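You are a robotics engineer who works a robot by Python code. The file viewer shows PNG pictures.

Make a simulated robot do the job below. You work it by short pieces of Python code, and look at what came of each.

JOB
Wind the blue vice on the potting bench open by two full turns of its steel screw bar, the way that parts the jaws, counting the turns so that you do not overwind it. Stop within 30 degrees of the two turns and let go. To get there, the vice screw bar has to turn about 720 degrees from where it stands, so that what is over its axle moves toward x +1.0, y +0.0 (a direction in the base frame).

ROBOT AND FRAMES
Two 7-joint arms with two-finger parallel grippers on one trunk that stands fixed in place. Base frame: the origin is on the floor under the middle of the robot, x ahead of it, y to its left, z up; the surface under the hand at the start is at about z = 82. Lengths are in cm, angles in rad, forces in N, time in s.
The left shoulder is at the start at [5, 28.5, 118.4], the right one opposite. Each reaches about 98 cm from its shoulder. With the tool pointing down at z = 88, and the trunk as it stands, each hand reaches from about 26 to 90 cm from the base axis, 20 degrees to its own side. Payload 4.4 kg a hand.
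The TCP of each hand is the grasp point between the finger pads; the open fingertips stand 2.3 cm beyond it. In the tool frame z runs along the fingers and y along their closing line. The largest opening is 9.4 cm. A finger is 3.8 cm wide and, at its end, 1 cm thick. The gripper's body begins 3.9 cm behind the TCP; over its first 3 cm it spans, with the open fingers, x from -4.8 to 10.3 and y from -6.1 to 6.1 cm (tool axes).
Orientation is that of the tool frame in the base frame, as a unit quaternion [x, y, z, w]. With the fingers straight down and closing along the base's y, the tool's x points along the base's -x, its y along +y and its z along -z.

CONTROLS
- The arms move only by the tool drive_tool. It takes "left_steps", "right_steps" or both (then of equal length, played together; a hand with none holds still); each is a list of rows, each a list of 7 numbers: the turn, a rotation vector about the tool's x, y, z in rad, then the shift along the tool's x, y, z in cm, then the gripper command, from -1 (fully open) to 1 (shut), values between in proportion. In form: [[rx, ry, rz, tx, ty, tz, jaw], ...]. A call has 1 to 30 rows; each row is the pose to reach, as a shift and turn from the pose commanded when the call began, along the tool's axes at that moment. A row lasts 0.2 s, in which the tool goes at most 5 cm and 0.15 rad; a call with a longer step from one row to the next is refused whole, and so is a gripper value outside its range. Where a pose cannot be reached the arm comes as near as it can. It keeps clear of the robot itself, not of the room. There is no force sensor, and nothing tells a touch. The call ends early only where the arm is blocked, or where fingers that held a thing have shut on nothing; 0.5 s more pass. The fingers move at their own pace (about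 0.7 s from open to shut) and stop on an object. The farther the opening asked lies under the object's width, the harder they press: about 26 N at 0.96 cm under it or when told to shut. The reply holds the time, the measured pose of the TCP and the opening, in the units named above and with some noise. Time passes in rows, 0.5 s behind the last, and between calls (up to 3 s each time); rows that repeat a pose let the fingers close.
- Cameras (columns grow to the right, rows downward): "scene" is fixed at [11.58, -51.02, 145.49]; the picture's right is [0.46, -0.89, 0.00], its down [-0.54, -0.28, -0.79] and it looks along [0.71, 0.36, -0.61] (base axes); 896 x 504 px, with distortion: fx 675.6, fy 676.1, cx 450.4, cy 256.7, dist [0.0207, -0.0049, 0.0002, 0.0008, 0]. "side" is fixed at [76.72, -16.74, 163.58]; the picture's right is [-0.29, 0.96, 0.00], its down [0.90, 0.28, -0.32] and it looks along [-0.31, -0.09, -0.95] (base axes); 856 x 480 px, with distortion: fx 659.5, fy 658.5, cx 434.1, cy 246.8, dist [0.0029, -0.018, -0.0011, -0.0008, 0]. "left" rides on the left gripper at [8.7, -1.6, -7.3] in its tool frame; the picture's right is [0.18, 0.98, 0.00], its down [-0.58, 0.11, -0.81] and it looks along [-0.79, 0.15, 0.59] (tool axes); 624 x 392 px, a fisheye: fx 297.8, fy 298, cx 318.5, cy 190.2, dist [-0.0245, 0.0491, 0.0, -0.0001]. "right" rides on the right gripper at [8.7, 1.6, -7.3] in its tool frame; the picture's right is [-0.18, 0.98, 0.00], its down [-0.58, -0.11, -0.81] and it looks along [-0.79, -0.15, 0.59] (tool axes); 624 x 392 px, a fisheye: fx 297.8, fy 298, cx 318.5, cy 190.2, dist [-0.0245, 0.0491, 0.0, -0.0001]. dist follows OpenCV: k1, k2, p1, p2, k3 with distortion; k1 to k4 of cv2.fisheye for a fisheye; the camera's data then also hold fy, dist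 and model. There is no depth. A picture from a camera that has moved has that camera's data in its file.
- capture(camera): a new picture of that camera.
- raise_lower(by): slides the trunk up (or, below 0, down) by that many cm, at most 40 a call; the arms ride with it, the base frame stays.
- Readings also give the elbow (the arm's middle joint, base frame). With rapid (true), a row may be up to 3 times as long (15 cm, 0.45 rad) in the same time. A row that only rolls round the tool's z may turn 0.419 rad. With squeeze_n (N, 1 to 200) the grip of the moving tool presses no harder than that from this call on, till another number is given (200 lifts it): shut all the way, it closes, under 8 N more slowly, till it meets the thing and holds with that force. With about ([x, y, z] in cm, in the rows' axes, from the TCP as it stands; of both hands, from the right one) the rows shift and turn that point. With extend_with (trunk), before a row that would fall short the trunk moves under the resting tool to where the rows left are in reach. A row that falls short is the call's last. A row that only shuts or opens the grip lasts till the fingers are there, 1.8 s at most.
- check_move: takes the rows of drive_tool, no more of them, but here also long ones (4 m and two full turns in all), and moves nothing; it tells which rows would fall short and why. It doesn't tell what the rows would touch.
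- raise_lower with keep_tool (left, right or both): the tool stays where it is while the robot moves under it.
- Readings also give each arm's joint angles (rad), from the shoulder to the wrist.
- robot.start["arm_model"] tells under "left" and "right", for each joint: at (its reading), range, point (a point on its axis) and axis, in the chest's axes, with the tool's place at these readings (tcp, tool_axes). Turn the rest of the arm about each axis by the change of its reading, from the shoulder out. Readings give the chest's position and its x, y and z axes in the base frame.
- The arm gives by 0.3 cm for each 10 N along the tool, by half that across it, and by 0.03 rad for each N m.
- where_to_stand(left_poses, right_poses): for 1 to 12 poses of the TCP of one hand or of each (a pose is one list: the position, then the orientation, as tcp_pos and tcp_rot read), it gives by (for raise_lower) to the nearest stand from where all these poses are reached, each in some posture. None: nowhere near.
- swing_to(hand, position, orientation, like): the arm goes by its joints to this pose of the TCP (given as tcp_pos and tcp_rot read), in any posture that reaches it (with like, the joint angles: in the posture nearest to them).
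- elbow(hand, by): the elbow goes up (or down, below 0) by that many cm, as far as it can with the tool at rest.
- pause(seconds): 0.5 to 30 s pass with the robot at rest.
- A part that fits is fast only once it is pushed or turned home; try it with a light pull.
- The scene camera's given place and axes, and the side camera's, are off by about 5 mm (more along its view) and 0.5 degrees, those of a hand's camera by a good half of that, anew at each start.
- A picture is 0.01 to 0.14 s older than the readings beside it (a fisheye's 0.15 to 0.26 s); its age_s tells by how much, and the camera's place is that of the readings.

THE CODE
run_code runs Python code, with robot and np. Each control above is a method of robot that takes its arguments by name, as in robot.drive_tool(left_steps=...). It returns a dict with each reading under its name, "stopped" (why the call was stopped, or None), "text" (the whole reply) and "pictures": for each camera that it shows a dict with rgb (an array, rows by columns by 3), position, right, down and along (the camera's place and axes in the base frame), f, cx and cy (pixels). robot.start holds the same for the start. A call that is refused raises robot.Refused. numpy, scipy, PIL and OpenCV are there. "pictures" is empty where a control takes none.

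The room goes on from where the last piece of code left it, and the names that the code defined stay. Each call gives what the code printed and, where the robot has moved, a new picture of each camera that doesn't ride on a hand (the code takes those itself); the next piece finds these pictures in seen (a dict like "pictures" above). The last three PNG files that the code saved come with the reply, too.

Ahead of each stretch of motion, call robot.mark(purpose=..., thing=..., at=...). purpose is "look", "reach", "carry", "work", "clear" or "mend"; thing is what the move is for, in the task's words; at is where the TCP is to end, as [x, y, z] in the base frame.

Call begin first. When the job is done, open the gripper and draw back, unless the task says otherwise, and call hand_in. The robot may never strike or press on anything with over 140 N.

Request:
begin()

```text
The code runs in /workdir/runs/start0.
time: 0.0
left_tcp_pos: [58.76, -4.64, 103.24]
left_tcp_rot: [0.0, 1.0, -0.001, 0.0]
left_width: 9.39
left_joint angles: [1.178, 0.052, -1.028, 1.484, 1.087, -2.011, 1.21]
left_elbow: [44.4, 29.01, 103.34]
right_tcp_pos: [53.04, -48.04, 108.55]
right_tcp_rot: [0.0, 1.0, -0.001, -0.001]
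right_width: 9.37
right_joint angles: [0.986, 1.161, -0.679, 1.859, -1.698, 1.96, -2.571]
right_elbow: [20.91, -66.36, 109.93]
trunk travel left (down, up): [-26.4, 30.0]
chest position: [0.06, 0.08, 118.47]
chest axes: [[1.0, 0.0, 0.0], [0.0, 1.0, 0.0], [0.0, 0.0, 1.0]]
at 0 s; pictures: scene, side
```

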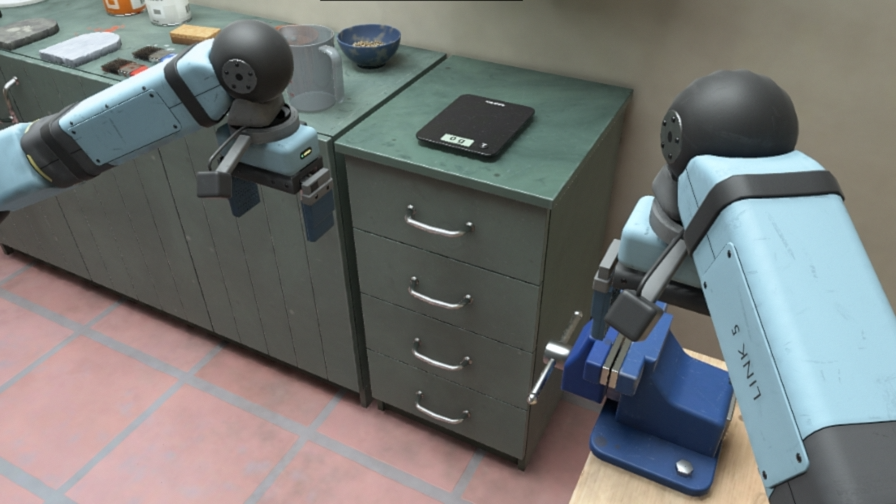

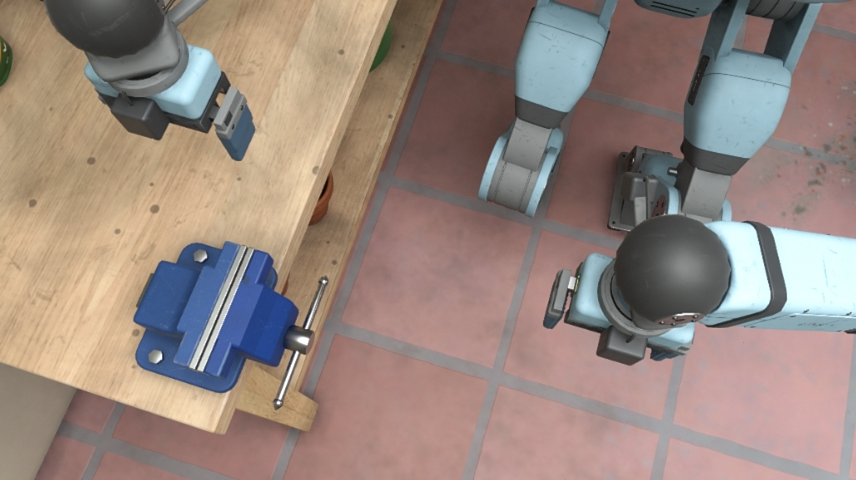

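```python
import cv2, json
from PIL import Image
print(robot.start.keys())
print(json.dumps(robot.start['arm_model'],default=str))
P=robot.start['pictures']
for k,v in P.items(): print(k,{a:b for a,b in v.items() if a!='rgb'})
def crop(pic,box,s,name):
    im=Image.fromarray(pic['rgb'].astype(np.uint8)).crop(box)
    im=im.resize((im.width*s,im.height*s),Image.BICUBIC); im.save(name)
crop(P['scene'],(500,280,700,430),6,'a.png')
crop(P['side'],(200,250,360,420),6,'b.png')
```

```text
dict_keys(['stopped', 'text', 'time', 'left_tcp_pos', 'left_tcp_rot', 'left_width', 'left_joint angles', 'left_elbow', 'right_tcp_pos', 'right_tcp_rot', 'right_width', 'right_joint angles', 'right_elbow', 'trunk travel left (down, up)', 'chest position', 'chest axes', 'pictures', 'arm_model'])
{"left": {"at": [1.17757, 0.05306, -1.02713, 1.48353, 1.08664, -2.0101, 1.20986], "range": [[-1.15192, 2.96706], [-0.40143, 2.56563], [-2.56563, 2.56563], [0.03491, 2.51327], [-2.86234, 2.86234], [-2.00713, 2.00713], [-3.00197, 3.00197]], "point": [[5.0, 20.94, 0.0], [5.0, 28.5, 0.0], [16.62, 29.17, -4.82], [44.22, 29.02, -15.15], [50.11, 18.43, -10.55], [58.8, -4.6, 1.01], [58.8, -4.6, -4.49]], "axis": [[0.0, -1.0, 0.0], [0.3832, 0.0, 0.9237], [-0.9224, -0.053, 0.3827], [-0.3027, -0.5165, -0.801], [-0.3196, 0.8468, -0.4252], [-0.9356, -0.3531, 0.0], [0.0, 0.0, 1.0]], "slides": [false, false, false, false, false, false, false], "tcp": [58.8, -4.6, -15.19], "tool_axes": [[-1.0, 0.0001, 0.0], [0.0001, 1.0, 0.0], [0.0, 0.0, -1.0]]}, "right": {"at": [0.98541, 1.16117, -0.67963, 1.8579, -1.69838, 1.95931, -2.57104], "range": [[-1.15192, 2.96706], [-0.40143, 2.56563], [-2.56563, 2.56563], [0.03491, 2.51327], [-2.86234, 2.86234], [-2.00713, 2.00713], [-3.00197, 3.00197]], "point": [[5.0, -20.94, 0.0], [5.0, -28.5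, 0.0], [9.18, -40.06, -2.77], [20.76, -66.53, -8.58], [31.88, -61.75, -3.97], [53.07, -48.15, 6.33], [53.07, -48.15, 0.83]], "axis": [[0.0, -1.0, 0.0], [-0.5525, 0.0, -0.8335], [0.3319, -0.9173, -0.22], [-0.2475, -0.3097, 0.918], [0.779, 0.4998, 0.3787], [-0.54, 0.8417, -0.0001], [0.0, -0.0002, -1.0]], "slides": [false, false, false, false, false, false, false], "tcp": [53.07, -48.15, -9.87], "tool_axes": [[-1.0, 0.0002, 0.0], [0.0002, 1.0, -0.0002], [0.0, -0.0002, -1.0]]}}
scene {'position': array([ 11.58, -51.02, 145.49]), 'right': array([ 0.4555, -0.8902,  0.    ]), 'down': array([-0.5429, -0.2778, -0.7925]), 'along': array([ 0.7055,  0.361 , -0.6098]), 'f': 675.6, 'cx': 450.4, 'cy': 256.7, 'fy': 676.1, 'dist': array([ 0.0207, -0.0049,  0.0002,  0.0008,  0.    ]), 'model': 'radial', 'age_s': 0.05}
right {'position': array([ 44.28, -46.52, 116.01]), 'right': array([1.848e-01, 9.828e-01, 7.000e-04]), 'down': array([ 0.5822, -0.11  ,  0.8056]), 'along': array([ 0.7918, -0.1485, -0.5925]), 'f': 297.8, 'cx': 318.5, 'cy': 190.2, 'fy': 298.0, 'dist': array([-0.0245,  0.0491,  0.    , -0.0001]), 'model': 'fisheye', 'age_s': 0.233}
left {'position': array([ 50.07,  -6.26, 110.56]), 'right': array([-0.1846,  0.9828, -0.0016]), 'down': array([0.5819, 0.1107, 0.8057]), 'along': array([ 0.792 ,  0.1479, -0.5923]), 'f': 297.8, 'cx': 318.5, 'cy': 190.2, 'fy': 298.0, 'dist': array([-0.0245,  0.0491,  0.    , -0.0001]), 'model': 'fisheye', 'age_s': 0.187}
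side {'position': array([ 76.72, -16.74, 163.58]), 'right': array([-0.2921,  0.9564,  0.    ]), 'down': array([ 0.9045,  0.2763, -0.3249]), 'along': array([-0.3108, -0.0949, -0.9457]), 'f': 659.5, 'cx': 434.1, 'cy': 246.8, 'fy': 658.5, 'dist': array([ 0.0029, -0.018 , -0.0011, -0.0008,  0.    ]), 'model': 'radial', 'age_s': 0.045}
at 0 s; pictures: a.png, b.png
```

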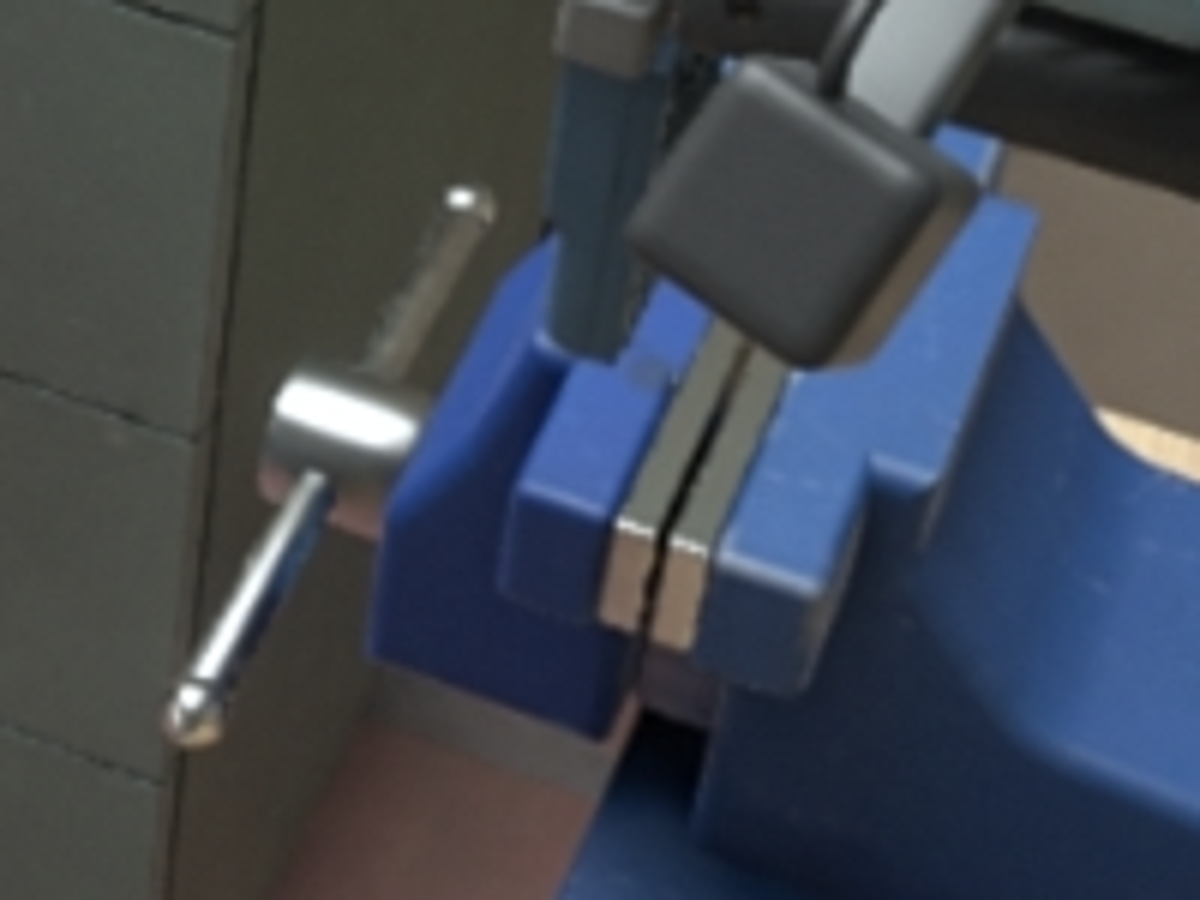

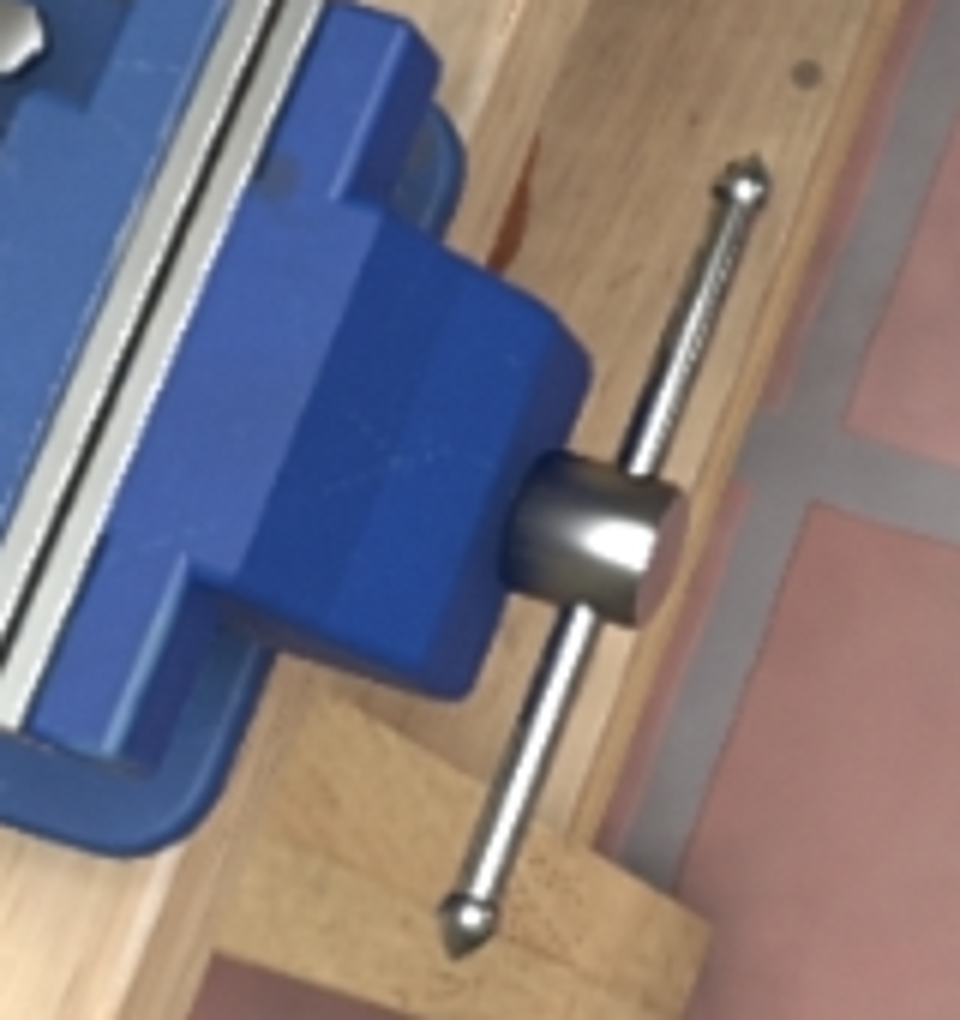

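```python
from scipy.spatial.transform import Rotation as Rot
np.set_printoptions(precision=3,suppress=True,linewidth=160)
def KK(p): return np.array([[p['f'],0,p['cx']],[0,p['fy'],p['cy']],[0,0,1.]])
def RR(p): return np.array([p['right'],p['down'],p['along']]).T
def ray(p,uv):
    a=np.array([[uv]],float)
    if p['model']=='fisheye': n=cv2.fisheye.undistortPoints(a,KK(p),np.array(p['dist'],float))
    else: n=cv2.undistortPoints(a,KK(p),np.array(p['dist'],float))
    d=RR(p)@np.r_[n[0,0],1]; return np.array(p['position'],float),d/np.linalg.norm(d)
def proj(p,X):
    X=np.atleast_2d(np.array(X,float)); c=(X-p['position'])@RR(p)
    if p['model']=='fisheye': u,_=cv2.fisheye.projectPoints(c[None],np.zeros(3),np.zeros(3),KK(p),np.array(p['dist'],float))
    else: u,_=cv2.projectPoints(c,np.zeros(3),np.zeros(3),KK(p),np.array(p['dist'],float))
    return u.reshape(-1,2)
def tri(*rs):
    A=np.zeros((3,3));b=np.zeros(3)
    for o,d in rs:
        M=np.eye(3)-np.outer(d,d);A+=M;b+=M@o
    X=np.linalg.solve(A,b)
    return X,[round(float(np.linalg.norm(np.cross(X-o,d))),2) for o,d in rs]
def un(box,s,x,y): return (box[0]+(x+.5)/s-.5, box[1]+(y+.5)/s-.5)
bs=(500,280);bd=(200,250)
pts={'near':((193,713),(742,186)),'far':((468,207),(468,922)),'hubface':((290,440),(663,556)),'barin_near':((315,485),(635,472))}
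for k,(a,b) in pts.items():
    print(k,tri(ray(P['scene'],un(bs,6,*a)),ray(P['side'],un(bd,6,*b))))
Image.fromarray(P['left']['rgb']).resize((1248,784)).save('a.png')
Image.fromarray(P['right']['rgb']).resize((1248,784)).save('b.png')
```

```text
near (array([ 59.806, -36.11 ,  87.451]), [0.29, 0.29])
far (array([ 74.922, -36.142,  87.696]), [0.43, 0.43])
hubface (array([ 67.284, -35.128,  87.276]), [0.38, 0.38])
barin_near (array([ 65.945, -36.114,  87.718]), [0.37, 0.37])
at 0 s; pictures: a.png, b.png
```

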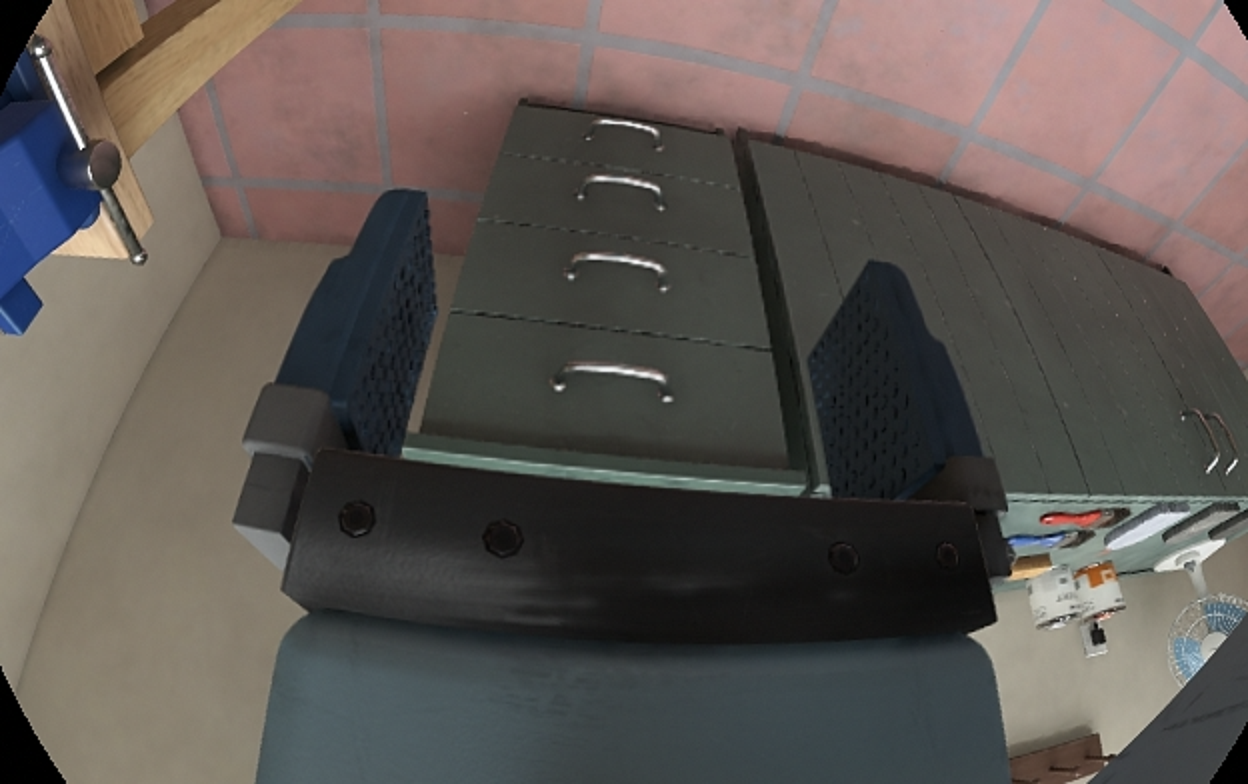

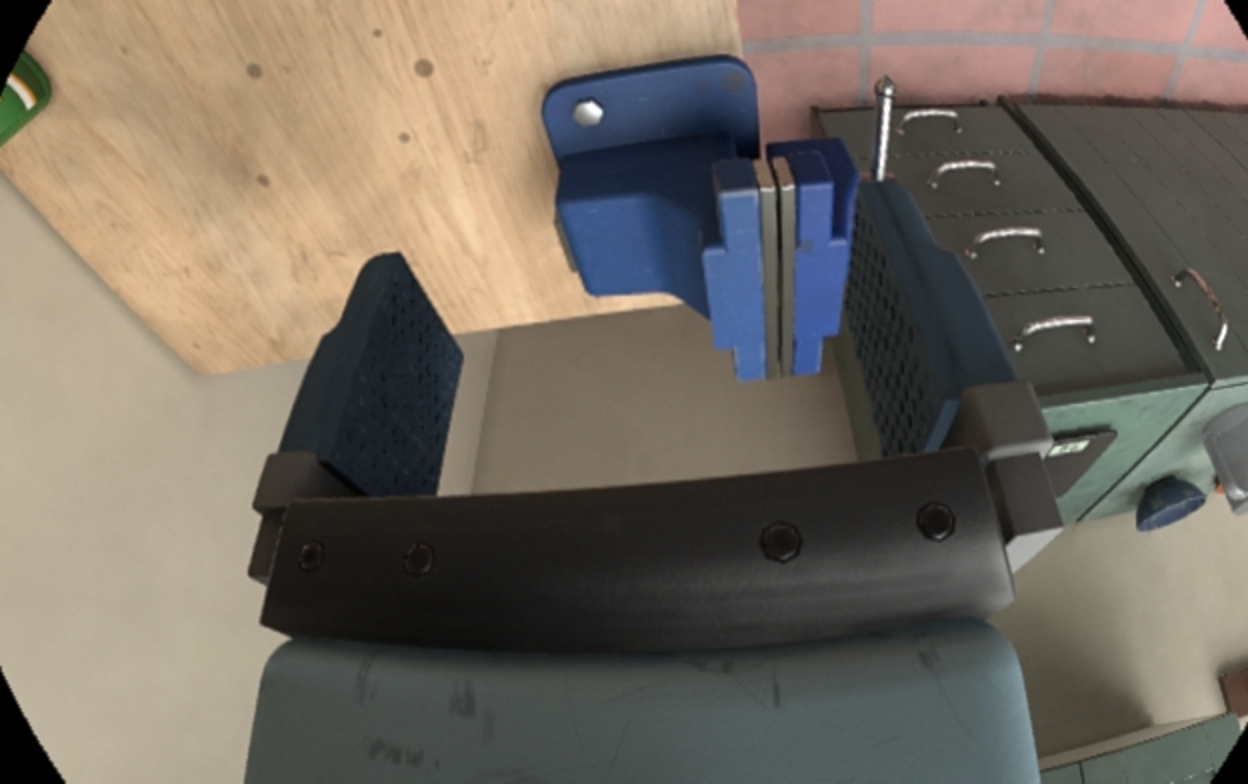

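```python
crop(P['left'],(0,0,110,180),6,'a.png')
crop(P['scene'],(190,120,350,260),7,'b.png')
crop(P['side'],(180,70,290,180),8,'c.png')
h=lambda x,y:((x+.5)/2-.5,(y+.5)/2-.5)
rn=[ray(P['scene'],un(bs,6,193,713)),ray(P['side'],un(bd,6,742,186)),ray(P['left'],h(40,47)),ray(P['right'],h(885,88))]
rf=[ray(P['scene'],un(bs,6,468,207)),ray(P['side'],un(bd,6,468,922)),ray(P['left'],h(139,257))]
print(tri(*rn),tri(*rn[2:]),tri(*rf),tri(*rn[:3]))
def onz(p,uv,z):
    o,d=ray(p,uv); return o+d*(z-o[2])/d[2]
for nm,uv in {'hubback_n':(552,452),'hubback_f':(508,588),'hubfront_n':(682,487),'hubfront_f':(636,626),'near':(742,186),'far':(468,922),'tipn':(753,153),'tipf':(457,960)}.items():
    print(nm,onz(P['side'],un(bd,6,*uv),87.6))
print('face top near corner',tri(ray(P['scene'],un(bs,6,388,520)),ray(P['side'],un(bd,6,556,315))))
print('face bottom near corner',tri(ray(P['scene'],un(bs,6,370,655)),ray(P['side'],un(bd,6,594,362))))
```

```text
(array([ 59.792, -35.86 ,  86.722]), [0.73, 0.3, 0.47, 0.38]) (array([ 59.734, -35.506,  86.377]), [0.07, 0.07]) (array([ 75.205, -35.996,  86.687]), [0.83, 0.48, 0.64]) (array([ 59.915, -35.974,  86.673]), [0.6, 0.39, 0.5])
hubback_n [ 65.884 -37.482  87.6  ]
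hubback_f [ 68.632 -37.335  87.6  ]
hubfront_n [ 65.795 -34.817  87.6  ]
hubfront_f [ 68.601 -34.716  87.6  ]
near [ 59.722 -35.8    87.6  ]
far [ 74.753 -35.764  87.6  ]
tipn [ 59.012 -35.826  87.6  ]
tipf [ 75.464 -35.706  87.6  ]
face top near corner (array([ 63.806, -38.139,  89.744]), [0.38, 0.38])
face bottom near corner (array([ 63.839, -38.145,  85.997]), [0.39, 0.39])
at 0 s; pictures: a.png, b.png, c.png
```

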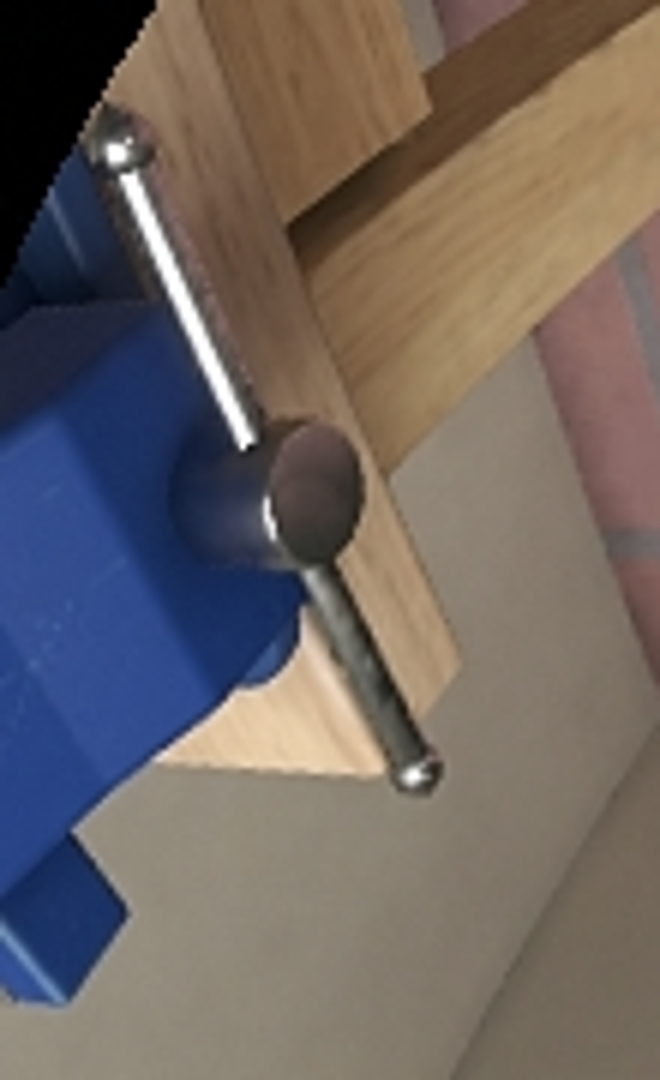

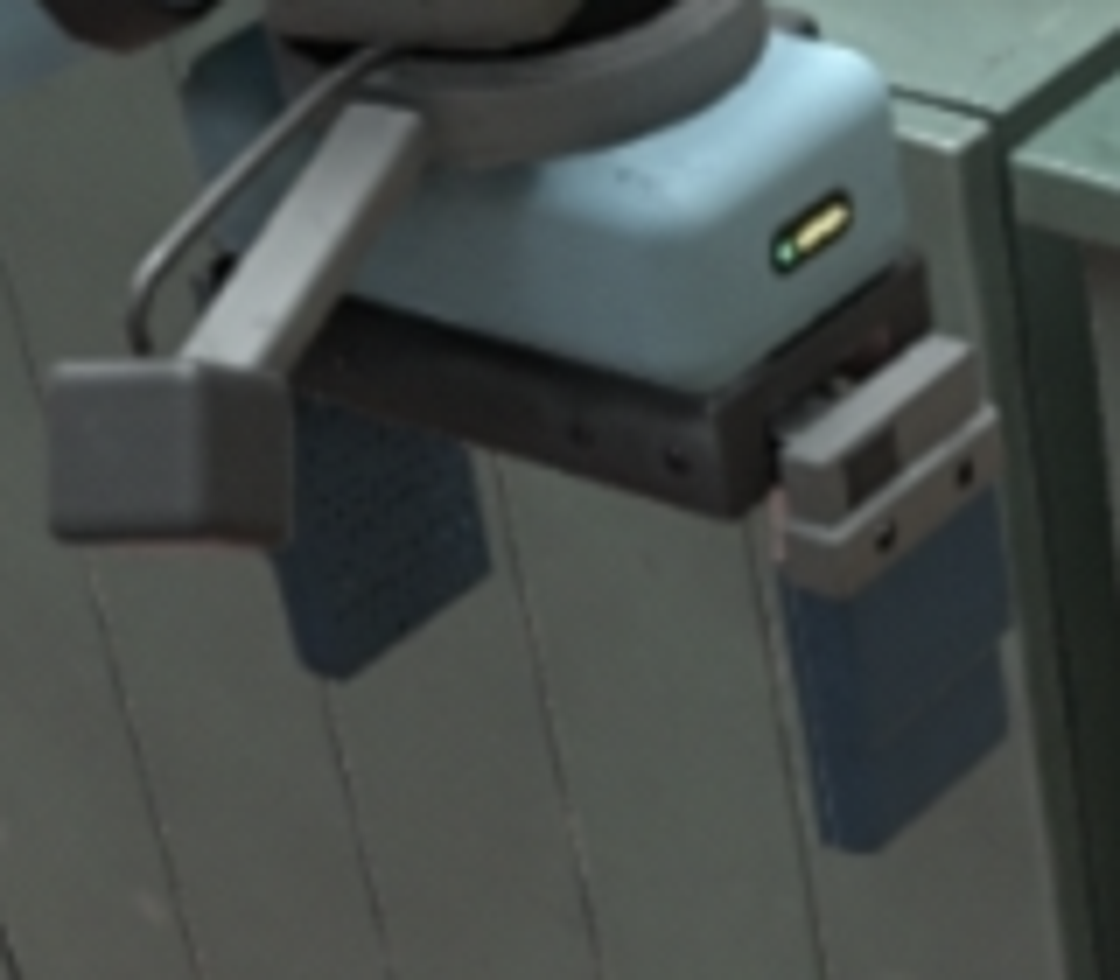

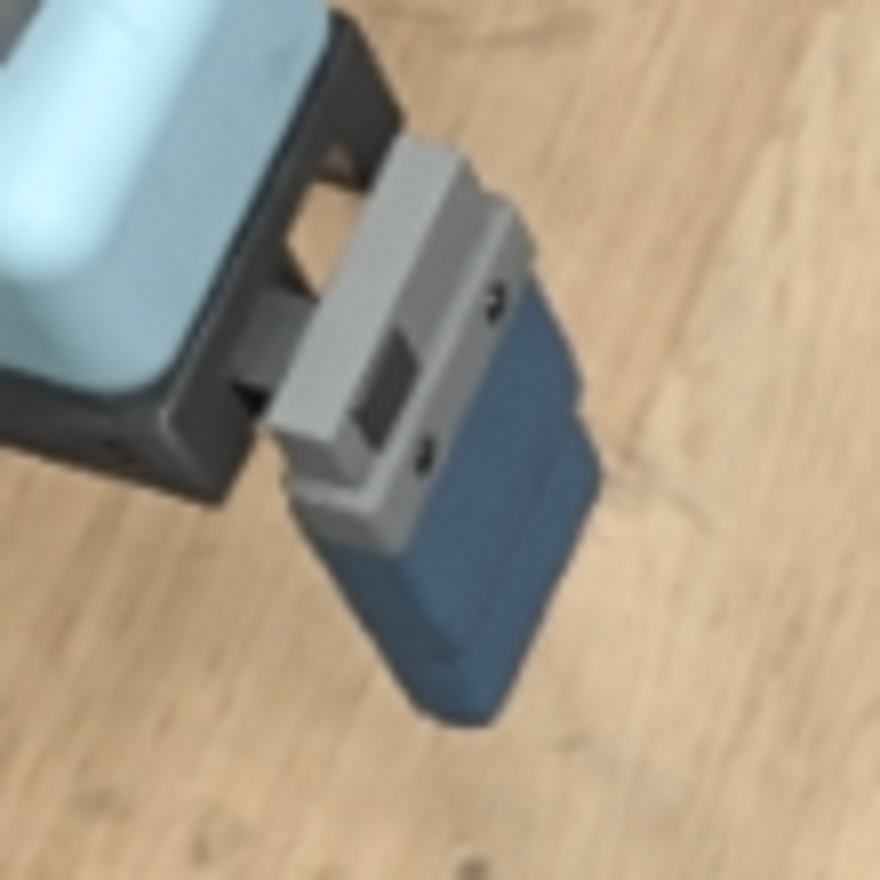

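```python
from scipy.optimize import least_squares
AM=robot.start['arm_model']
def fk(side,q,chest=np.array([0,0,118.42])):
    m=AM[side];R=np.eye(3);t=np.zeros(3);pts=[]
    for i in range(7):
        p=np.array(m['point'][i]);a=np.array(m['axis'][i]);a=a/np.linalg.norm(a)
        pts.append(R@p+t+chest)
        Ri=Rot.from_rotvec(a*(q[i]-m['at'][i])).as_matrix()
        t=t+R@(p-Ri@p);R=R@Ri
    return R@np.array(m['tcp'])+t+chest,R@np.array(m['tool_axes']).T,np.array(pts)
def ik(side,p,R,q0,dz=0,w=0.02):
    lo,hi=np.array(AM[side]['range']).T;ch=np.array([0,0,118.42+dz])
    def f(q):
        a,b,_=fk(side,q,ch);return np.r_[a-p,20*Rot.from_matrix(b@R.T).as_rotvec(),w*(q-q0)]
    s=least_squares(f,np.clip(q0,lo+1e-4,hi-1e-4),bounds=(lo,hi))
    return s.x,np.linalg.norm(s.fun[:6]),fk(side,s.x,ch)[2]
R0=np.diag([-1.,1,-1]);Rh=Rot.from_rotvec([-np.pi/2,0,0]).as_matrix()@R0
print(Rh)
C=np.array([67.35,-35.8,86.9])
qh=Rot.from_matrix(Rh).as_quat()
poses=[list(C+[5*np.cos(a),1.3,5*np.sin(a)])+list(qh) for a in np.arange(8)*np.pi/4]
poses=[[float(x) for x in p] for p in poses]
print('L',robot.where_to_stand(left_poses=poses)['text'])
print('R',robot.where_to_stand(right_poses=poses)['text'])
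pc=[[float(x) for x in list(C+[0,1.3,0])+list(qh)]]
print('Lc',robot.where_to_stand(left_poses=pc)['text'])
rng=np.random.default_rng(0)
lo,hi=np.array(AM['right']['range']).T
for i in range(14):
    q0=np.array(AM['right']['at']) if i==0 else rng.uniform(lo,hi)
    q,e,pt=ik('right',C+[0,1.3,0],Rh,q0)
    if e<.1: print(i,q,pt[3])
```

```text
[[-1.  0.  0.]
 [ 0.  0. -1.]
 [ 0. -1. -0.]]
L by: None
R by: -20.0
Lc by: None
1 [ 0.538 -0.054 -0.186  1.169  1.594  1.763  3.002] [ 28.173 -25.876  83.429]
7 [ 0.527 -0.164 -0.013  1.169 -1.717 -1.647 -0.132] [ 27.573 -21.622  83.615]
8 [ 0.584  0.091 -0.425  1.169 -1.308 -1.92  -0.116] [ 29.617 -31.5    84.46 ]
11 [ 0.626  0.168 -0.568  1.169 -1.16  -2.007 -0.083] [ 30.736 -34.486  85.707]
12 [ 0.534 -0.077 -0.149  1.169  1.557  1.738  3.002] [ 28.012 -24.967  83.402]
at 0 s; pictures: scene, side
```

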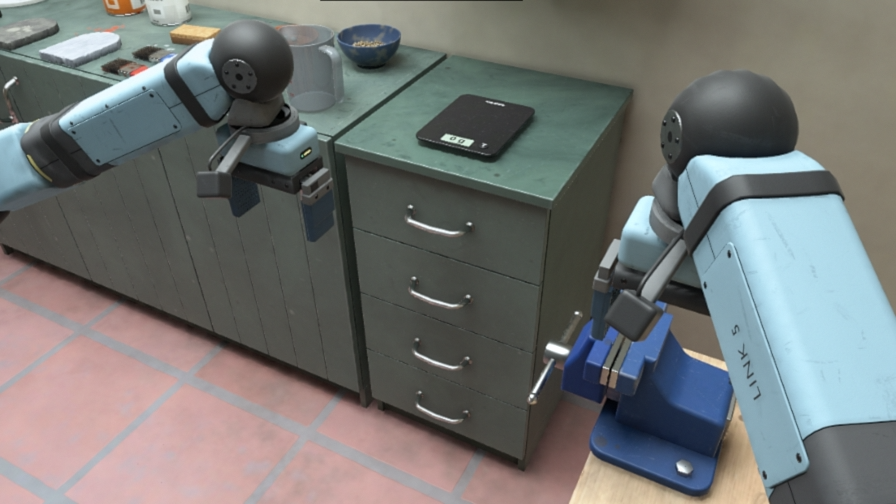

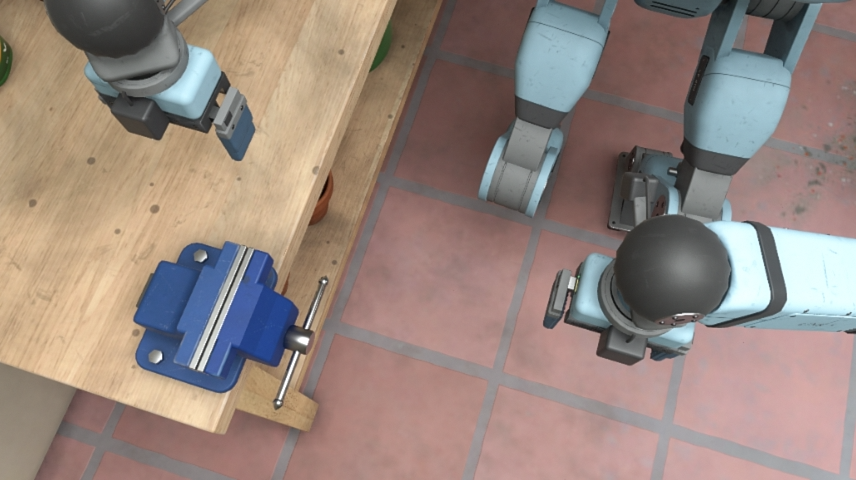

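```python
def ori(roll,yaw=0,pitch=0):
    # roll about tool z from Rh; yaw>0 leans the fingers toward +x; pitch>0 leans them down
    return Rot.from_rotvec([0,0,np.radians(yaw)]).as_matrix()@Rot.from_rotvec([np.radians(pitch),0,0]).as_matrix()@Rh@Rot.from_rotvec([0,0,np.radians(roll)]).as_matrix()
def circ(R,r=5):
    q=Rot.from_matrix(R).as_quat()
    return [[float(x) for x in list(C+[r*np.cos(a),0,r*np.sin(a)]-1.3*R[:,2])+list(q)] for a in np.arange(8)*np.pi/4]
for roll in (0,90,180,-90):
    for yaw,pitch in ((0,0),(10,0),(20,0)):
        R=ori(roll,yaw,pitch)
        print(roll,yaw,pitch,'x',R[:,0],'z',R[:,2],'R',robot.where_to_stand(right_poses=circ(R))['text'],'L',robot.where_to_stand(left_poses=circ(R))['text'])
```

```text
0 0 0 x [-1.  0.  0.] z [ 0. -1. -0.] R by: -20.0 L by: None
0 10 0 x [-0.985 -0.174  0.   ] z [ 0.174 -0.985 -0.   ] R by: -20.0 L by: None
0 20 0 x [-0.94  -0.342  0.   ] z [ 0.342 -0.94  -0.   ] R by: -10.0 L by: None
90 0 0 x [-0.  0. -1.] z [ 0. -1. -0.] R by: -20.0 L by: None
90 10 0 x [-0.  0. -1.] z [ 0.174 -0.985 -0.   ] R by: -20.0 L by: None
90 20 0 x [-0.  0. -1.] z [ 0.342 -0.94  -0.   ] R by: -10.0 L by: None
180 0 0 x [ 1.  0. -0.] z [ 0. -1. -0.] R by: -20.0 L by: None
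180 10 0 x [ 0.985  0.174 -0.   ] z [ 0.174 -0.985 -0.   ] R by: -20.0 L by: None
180 20 0 x [ 0.94   0.342 -0.   ] z [ 0.342 -0.94  -0.   ] R by: -10.0 L by: None
-90 0 0 x [-0. -0.  1.] z [ 0. -1. -0.] R by: -10.0 L by: None
-90 10 0 x [-0. -0.  1.] z [ 0.174 -0.985 -0.   ] R by: 0.0 L by: None
-90 20 0 x [-0. -0.  1.] z [ 0.342 -0.94  -0.   ] R by: -10.0 L by: None
at 0 s; pictures: scene, side
```

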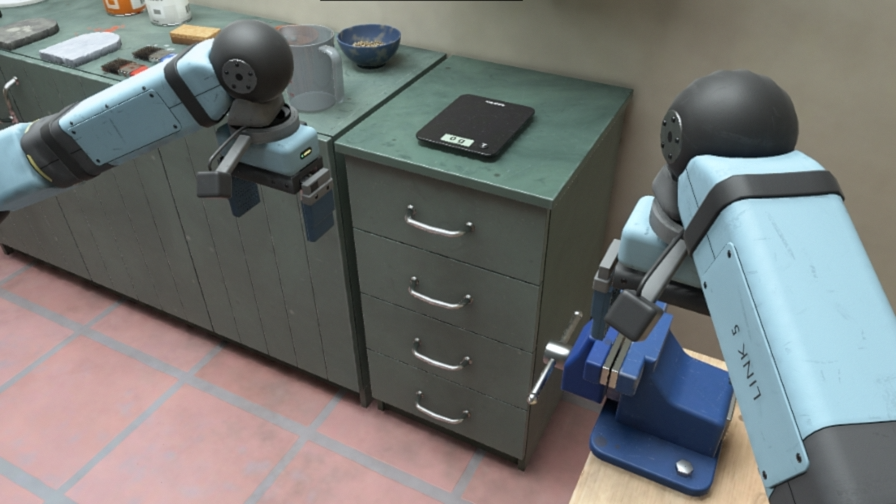

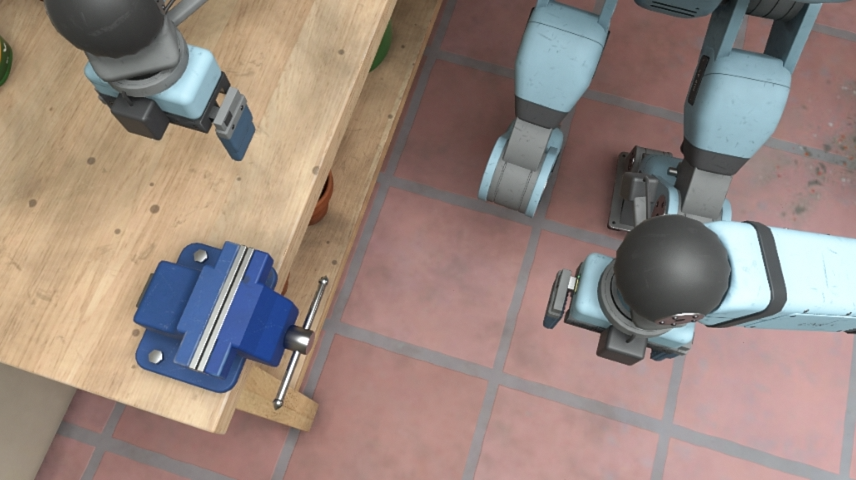

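```python
from scipy.spatial.transform import Slerp
from scipy.interpolate import CubicSpline
cmd={'right':(np.array([53.07,-48.12,108.55]),R0.copy()),'left':(np.array([58.8,-4.6,103.24]),R0.copy())}
def rows(side,path):
    p0,Rc=cmd[side]
    return [[float(x) for x in np.r_[Rot.from_matrix(Rc.T@R).as_rotvec(),Rc.T@(np.array(p)-p0),j]] for p,R,j in path]
def bez(P_,t):
    P_=[np.array(p,float) for p in P_]
    while len(P_)>1: P_=[a*(1-t)+b*t for a,b in zip(P_[:-1],P_[1:])]
    return P_[0]
def approach(R,pend,n=16):
    p0,Rc=cmd['right'];s=Slerp([0,1],Rot.from_matrix([Rc,R]))
    return [(bez([p0,[55,-32,100],pend],t),s(t).as_matrix(),-1+2*t) for t in np.linspace(0,1,n+1)[1:]]
for roll,yaw in ((-90,0),(-90,10),(0,0)):
    R=ori(roll,yaw)
    print('==',roll,yaw,[robot.where_to_stand(right_poses=[p])['text'] for p in circ(R)])
    path=approach(R,[63,-31,83])+[(np.array(p[:3]),R,1) for p in (circ(R)*2)[::-1][2:11]]
    print(robot.check_move(right_steps=rows('right',path))['text'])
    q=np.array(AM['right']['at'])
    for p,Rr,j in path[::2]:
        q,e,pt=ik('right',p,Rr,q,w=.1);print(q,round(e,2),pt[3],pt[5])
```

```text
== -90 0 ['by: -20.0', 'by: -20.0', 'by: -10.0', 'by: 0.0', 'by: 0.0', 'by: -10.0', 'by: -20.0', 'by: -20.0']
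right hand would fall short: row 11, 12, 13, 14, 15, 16, 17, 18, 19, 20, 21, 22, 23, 24, 25 (row 11: joint 6, 7 at its end (1 is at the shoulder); short by 1.6 cm and 0.105 rad; another posture of the arm reaches the last pose; with extend_with the robot looks for a place from which the rows are in reach)
[ 1.097  1.128 -0.845  1.855 -1.708  2.007 -2.59 ] 0.0 [ 22.833 -65.804 110.761] [ 54.51  -44.9   123.556]
[ 1.427  1.066 -1.339  1.83  -1.662  2.007 -2.631] 0.0 [ 26.835 -64.336 115.716] [ 57.176 -38.62  120.425]
[ 1.637  0.936 -1.707  1.783 -1.626  2.007 -2.699] 0.0 [ 31.463 -61.147 119.895] [ 59.448 -32.715 116.35 ]
[ 1.738  0.77  -1.969  1.716 -1.602  2.007 -2.795] 0.0 [ 36.132 -56.414 122.878] [ 61.23  -27.379 111.427]
[ 1.768  0.591 -2.168  1.632 -1.597  2.007 -2.92 ] 0.0 [ 40.321 -50.54  124.332] [ 62.471 -22.797 105.792]
[ 1.782  0.39  -2.386  1.55  -1.571  1.966 -3.002] 1.2 [ 43.799 -43.214 125.234] [ 62.619 -18.935  99.535]
[ 1.747  0.211 -2.566  1.491 -1.578  1.928 -3.002] 4.19 [ 45.953 -36.227 124.028] [ 61.24  -16.156  92.923]
[ 1.629  0.17  -2.566  1.43  -1.732  2.007 -3.002] 7.66 [ 46.611 -34.521 119.171] [ 59.625 -14.693  86.898]
[ 1.581  0.22  -2.566  1.408 -1.874  2.007 -3.002] 10.27 [ 46.244 -36.599 117.161] [ 59.465 -17.629  84.459]
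[ 1.726  0.245 -2.566  1.531 -1.82   2.007 -3.002] 10.71 [ 45.778 -37.649 123.084] [ 59.588 -17.445  91.38 ]
[ 1.682  0.202 -2.566  1.348 -1.884  1.998 -3.002] 13.86 [ 46.295 -35.873 121.353] [ 64.583 -17.458  90.848]
[ 1.559  0.183 -2.566  1.247 -1.941  1.939 -3.002] 13.57 [ 46.474 -35.088 116.242] [ 64.158 -17.778  84.75 ]
[ 1.581  0.22  -2.566  1.408 -1.874  2.007 -3.002] 10.27 [ 46.244 -36.599 117.161] [ 59.465 -17.629  84.459]
== -90 10 ['by: -20.0', 'by: -10.0', 'by: 0.0', 'by: 0.0', 'by: 0.0', 'by: -10.0', 'by: -10.0', 'by: -20.0']
right hand would fall short: row 11, 12, 13, 14, 15, 16, 17, 18, 19, 20, 21, 22, 23, 24, 25 (row 11: joint 7 at its end (1 is at the shoulder); short by 1.9 cm and 0.122 rad; another posture of the arm reaches the last pose; with extend_with the robot looks for a place from which the rows are in reach)
[ 1.096  1.128 -0.845  1.859 -1.718  2.007 -2.598] 0.0 [ 22.824 -65.806 110.75 ] [ 54.411 -44.771 123.552]
[ 1.426  1.067 -1.339  1.844 -1.692  2.007 -2.651] 0.0 [ 26.809 -64.351 115.702] [ 56.817 -38.243 120.393]
[ 1.636  0.937 -1.708  1.807 -1.678  2.007 -2.726] 0.0 [ 31.416 -61.185 119.872] [ 58.753 -32.138 116.267]
[ 1.736  0.773 -1.967  1.751 -1.679  2.007 -2.826] 0.0 [ 36.041 -56.527 122.802] [ 60.139 -26.682 111.285]
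[ 1.764  0.6   -2.16   1.679 -1.7    2.007 -2.95 ] 0.0 [ 40.154 -50.849 124.163] [ 60.948 -22.088 105.601]
[ 1.872  0.298 -2.545  1.615 -1.571  1.819 -3.002] 1.37 [ 44.149 -39.78  128.832] [ 60.484 -18.333  99.213]
[ 1.754  0.219 -2.566  1.562 -1.716  1.91  -3.002] 4.26 [ 45.851 -36.553 124.3  ] [ 58.886 -15.808  92.617]
[ 1.631  0.182 -2.566  1.501 -1.886  2.    -3.002] 7.88 [ 46.531 -35.039 119.232] [ 57.12  -14.6    86.457]
[ 1.578  0.237 -2.566  1.478 -2.032  2.007 -3.002] 10.47 [ 46.093 -37.322 117.059] [ 56.94  -17.667  83.891]
[ 1.724  0.26  -2.566  1.601 -1.973  2.007 -3.002] 10.96 [ 45.644 -38.258 123.017] [ 57.073 -17.384  90.804]
[ 1.689  0.224 -2.566  1.426 -2.046  1.96  -3.002] 13.93 [ 46.108 -36.764 121.596] [ 62.204 -17.617  90.317]
[ 1.561  0.206 -2.566  1.319 -2.104  1.907 -3.002] 13.51 [ 46.32  -36.027 116.351] [ 61.913 -18.069  84.126]
[ 1.578  0.237 -2.566  1.478 -2.032  2.007 -3.002] 10.47 [ 46.093 -37.322 117.059] [ 56.94  -17.667  83.891]
== 0 0 ['by: -20.0', 'by: -20.0', 'by: -10.0', 'by: 0.0', 'by: 0.0', 'by: -10.0', 'by: -20.0', 'by: -20.0']
right hand would fall short: row 16, 17, 18, 19, 20, 25 (row 16: joint 3, 6 at its end (1 is at the shoulder); short by 1.0 cm and 0.07 rad; another posture of the arm reaches the last pose; with extend_with the robot looks for a place from which the rows are in reach)
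[ 1.007  1.114 -0.732  1.893 -1.792  2.005 -2.525] 0.0 [ 22.455 -65.617 109.151] [ 53.335 -44.579 123.571]
[ 1.203  1.073 -1.061  1.932 -1.895  2.007 -2.413] 0.0 [ 25.501 -64.572 111.578] [ 54.007 -37.908 120.55 ]
[ 1.407  0.994 -1.41   1.93  -1.964  2.007 -2.294] 0.0 [ 29.278 -62.635 114.726] [ 54.869 -31.888 116.67 ]
[ 1.564  0.87  -1.721  1.888 -1.998  2.007 -2.177] 0.0 [ 33.581 -59.34  117.922] [ 55.921 -26.635 111.976]
[ 1.655  0.711 -1.974  1.808 -1.998  2.007 -2.073] 0.0 [ 37.959 -54.537 120.421] [ 57.162 -22.248 106.537]
[ 1.686  0.534 -2.181  1.693 -1.971  2.007 -1.995] 0.0 [ 41.877 -48.464 121.549] [ 58.593 -18.816 100.439]
[ 1.667  0.351 -2.363  1.54  -1.926  2.007 -1.952] 0.0 [ 44.877 -41.621 120.857] [ 60.214 -16.405  93.784]
[ 1.602  0.172 -2.543  1.346 -1.872  2.007 -1.954] 0.0 [ 46.605 -34.597 118.063] [ 62.024 -15.062  86.683]
[ 1.539  0.191 -2.566  1.24  -1.973  2.007 -2.021] 0.51 [ 46.368 -35.43  115.428] [ 63.813 -18.372  83.667]
[ 1.699  0.231 -2.566  1.393 -1.935  2.007 -2.038] 1.37 [ 46.01  -37.077 122.011] [ 63.759 -18.469  91.306]
[ 1.61   0.151 -2.566  1.085 -2.005  1.989 -2.235] 0.0 [ 46.721 -33.759 118.388] [ 70.886 -18.3    90.439]
[ 1.456  0.109 -2.566  0.916 -2.034  1.943 -2.232] 0.0 [ 46.403 -31.995 111.953] [ 70.886 -18.3    83.368]
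[ 1.539  0.191 -2.566  1.24  -1.973  2.007 -2.021] 0.51 [ 46.368 -35.43  115.427] [ 63.814 -18.372  83.666]
at 0 s; pictures: scene, side
```

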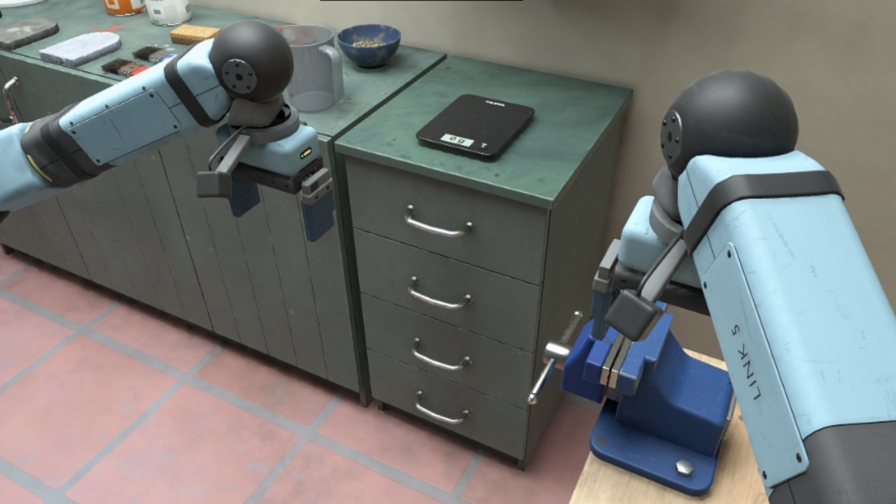

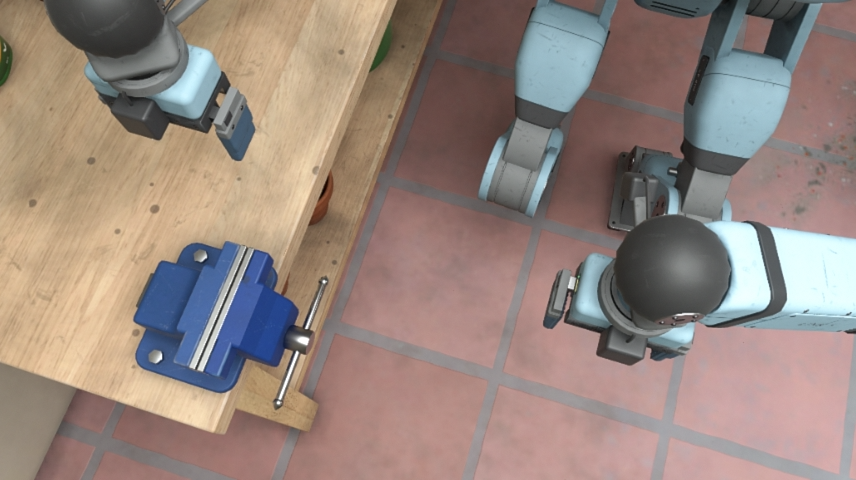

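```python
def crank_pose(phi,R,depth=1.1,r=5.0,dy=0):
    # phi (deg): angle of fingertip centre, 0 = +x, grows the opening way (top -> +x -> bottom)
    a=np.radians(phi); z=R[:,2]
    pb=C+np.array([r*np.cos(a),dy,-r*np.sin(a)])      # where the finger axis crosses the bar's plane
    tip=pb+z*depth/(-z[1])
    return tip-2.3*z
def approach(R,pend,n=12):
    p0,Rc=cmd['right'];s=Slerp([0,1],Rot.from_matrix([Rc,R]))
    return [(bez([p0,[57,-35,103],pend],t),s(t).as_matrix(),min(1,-1+2.4*t)) for t in np.linspace(0,1,n+1)[1:]]
for yaw,pitch in ((0,8),(0,12),(0,15),(4,12)):
    R=ori(0,yaw,pitch)
    path=approach(R,crank_pose(-95,R,depth=0.2,r=5.5))+[(crank_pose(a,R),R,1) for a in np.arange(-70,290,20)]
    print(yaw,pitch,R[:,2],robot.check_move(right_steps=rows('right',path))['text'])
    q=np.array(AM['right']['at']);Q=[];W=[]
    for p,Rr,j in path:
        q,e,pt=ik('right',p,Rr,q,w=.1);Q.append(q)
        w=pt[5];W.append(np.linalg.norm(w-np.clip(w,[56,-10.7,101],[62,1,120])))
    print(np.min(Q,0),np.max(Q,0),min(W))
```

```text
0 8 [ 0.    -0.99  -0.139] every row is in reach
[ 1.045  0.154 -2.497  0.968 -2.007  1.877 -2.522] [ 1.751  1.11  -0.775  1.897 -1.803  2.007 -1.994] 8.690508444262138
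0 12 [ 0.    -0.978 -0.208] every row is in reach
[ 1.038  0.198 -2.414  0.998 -2.044  1.869 -2.523] [ 1.727  1.108 -0.767  1.896 -1.8    2.007 -2.011] 8.731364545822556
0 15 [ 0.    -0.966 -0.259] every row is in reach
[ 1.034  0.231 -2.352  1.019 -2.071  1.863 -2.524] [ 1.707  1.107 -0.76   1.895 -1.799  2.007 -2.026] 8.906833234008943
4 12 [ 0.068 -0.976 -0.208] every row is in reach
[ 1.032  0.232 -2.387  1.056 -2.135  1.861 -2.529] [ 1.711  1.107 -0.758  1.902 -1.805  2.007 -2.039] 8.409852549187494
at 0 s; pictures: scene, side
```

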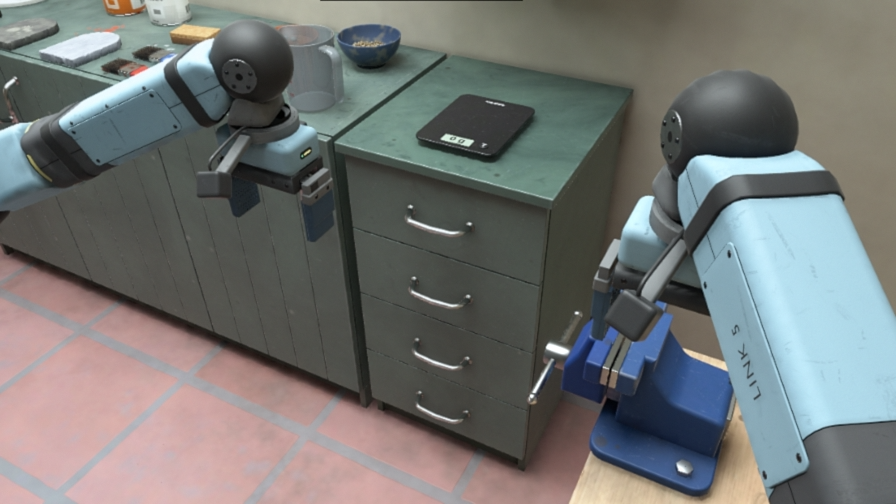

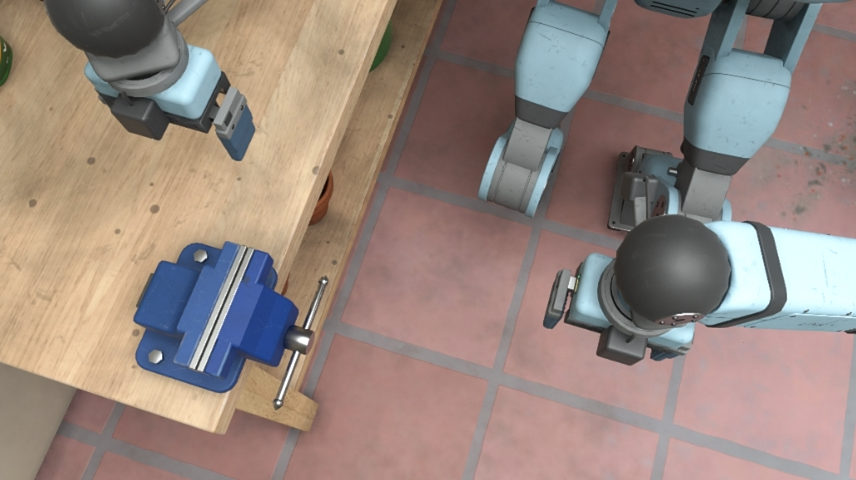

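```python
Rw=ori(0,0,11)
def go(path,**kw):
    r=robot.drive_tool(right_steps=rows('right',path),**kw)
    print(r['text'])
    if r['stopped'] is None: cmd['right']=(np.array(path[-1][0]),path[-1][1])
    print('stopped',r['stopped'],'err',np.array(r['right_tcp_pos'])-path[-1][0],Rot.from_matrix(Rot.from_quat(r['right_tcp_rot']).as_matrix()@path[-1][1].T).as_rotvec())
    return r
pe=crank_pose(-95,Rw,depth=0.2,r=5.5)
path=approach(Rw,pe,12)
print(robot.check_move(right_steps=rows('right',path))['text'])
robot.mark(purpose='reach',thing='vice screw bar',at=[float(x) for x in pe])
r1=go(path)
H1=robot.capture(camera='right')['pictures']['right']
L1=robot.capture(camera='left')['pictures']['left']
S1=robot.capture(camera='side')['pictures']['side']
Image.fromarray(H1['rgb']).resize((1248,784),Image.BICUBIC).save('a.png')
crop(L1,(0,0,200,250),4,'b.png')
crop(S1,(200,250,360,420),6,'c.png')
```

```text
every row is in reach
time: 2.9
left_tcp_pos: [58.75, -4.64, 103.25]
left_tcp_rot: [0.0, 1.0, -0.001, 0.0]
left_width: 9.39
left_joint angles: [1.176, 0.052, -1.026, 1.484, 1.084, -2.009, 1.21]
left_elbow: [44.4, 29.01, 103.34]
right_tcp_pos: [66.9, -33.84, 93.0]
right_tcp_rot: [0.001, 0.771, -0.637, -0.002]
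right_width: 0.02
right_joint angles: [1.691, 0.298, -2.398, 1.337, -1.995, 2.014, -2.15]
right_elbow: [45.35, -39.04, 121.96]
right joints allow a turn about the tool's z of: [5.061, -0.873]
trunk travel left (down, up): [-26.4, 30.0]
chest position: [-0.1, 0.11, 118.51]
chest axes: [[1.0, 0.0001, 0.0002], [-0.0001, 1.0, 0.0001], [-0.0002, -0.0001, 1.0]]
stopped None err [ 0.029 -0.098  0.221] [-0.002  0.002 -0.004]
at 3 s; pictures: scene, side, a.png, b.png, c.png
```

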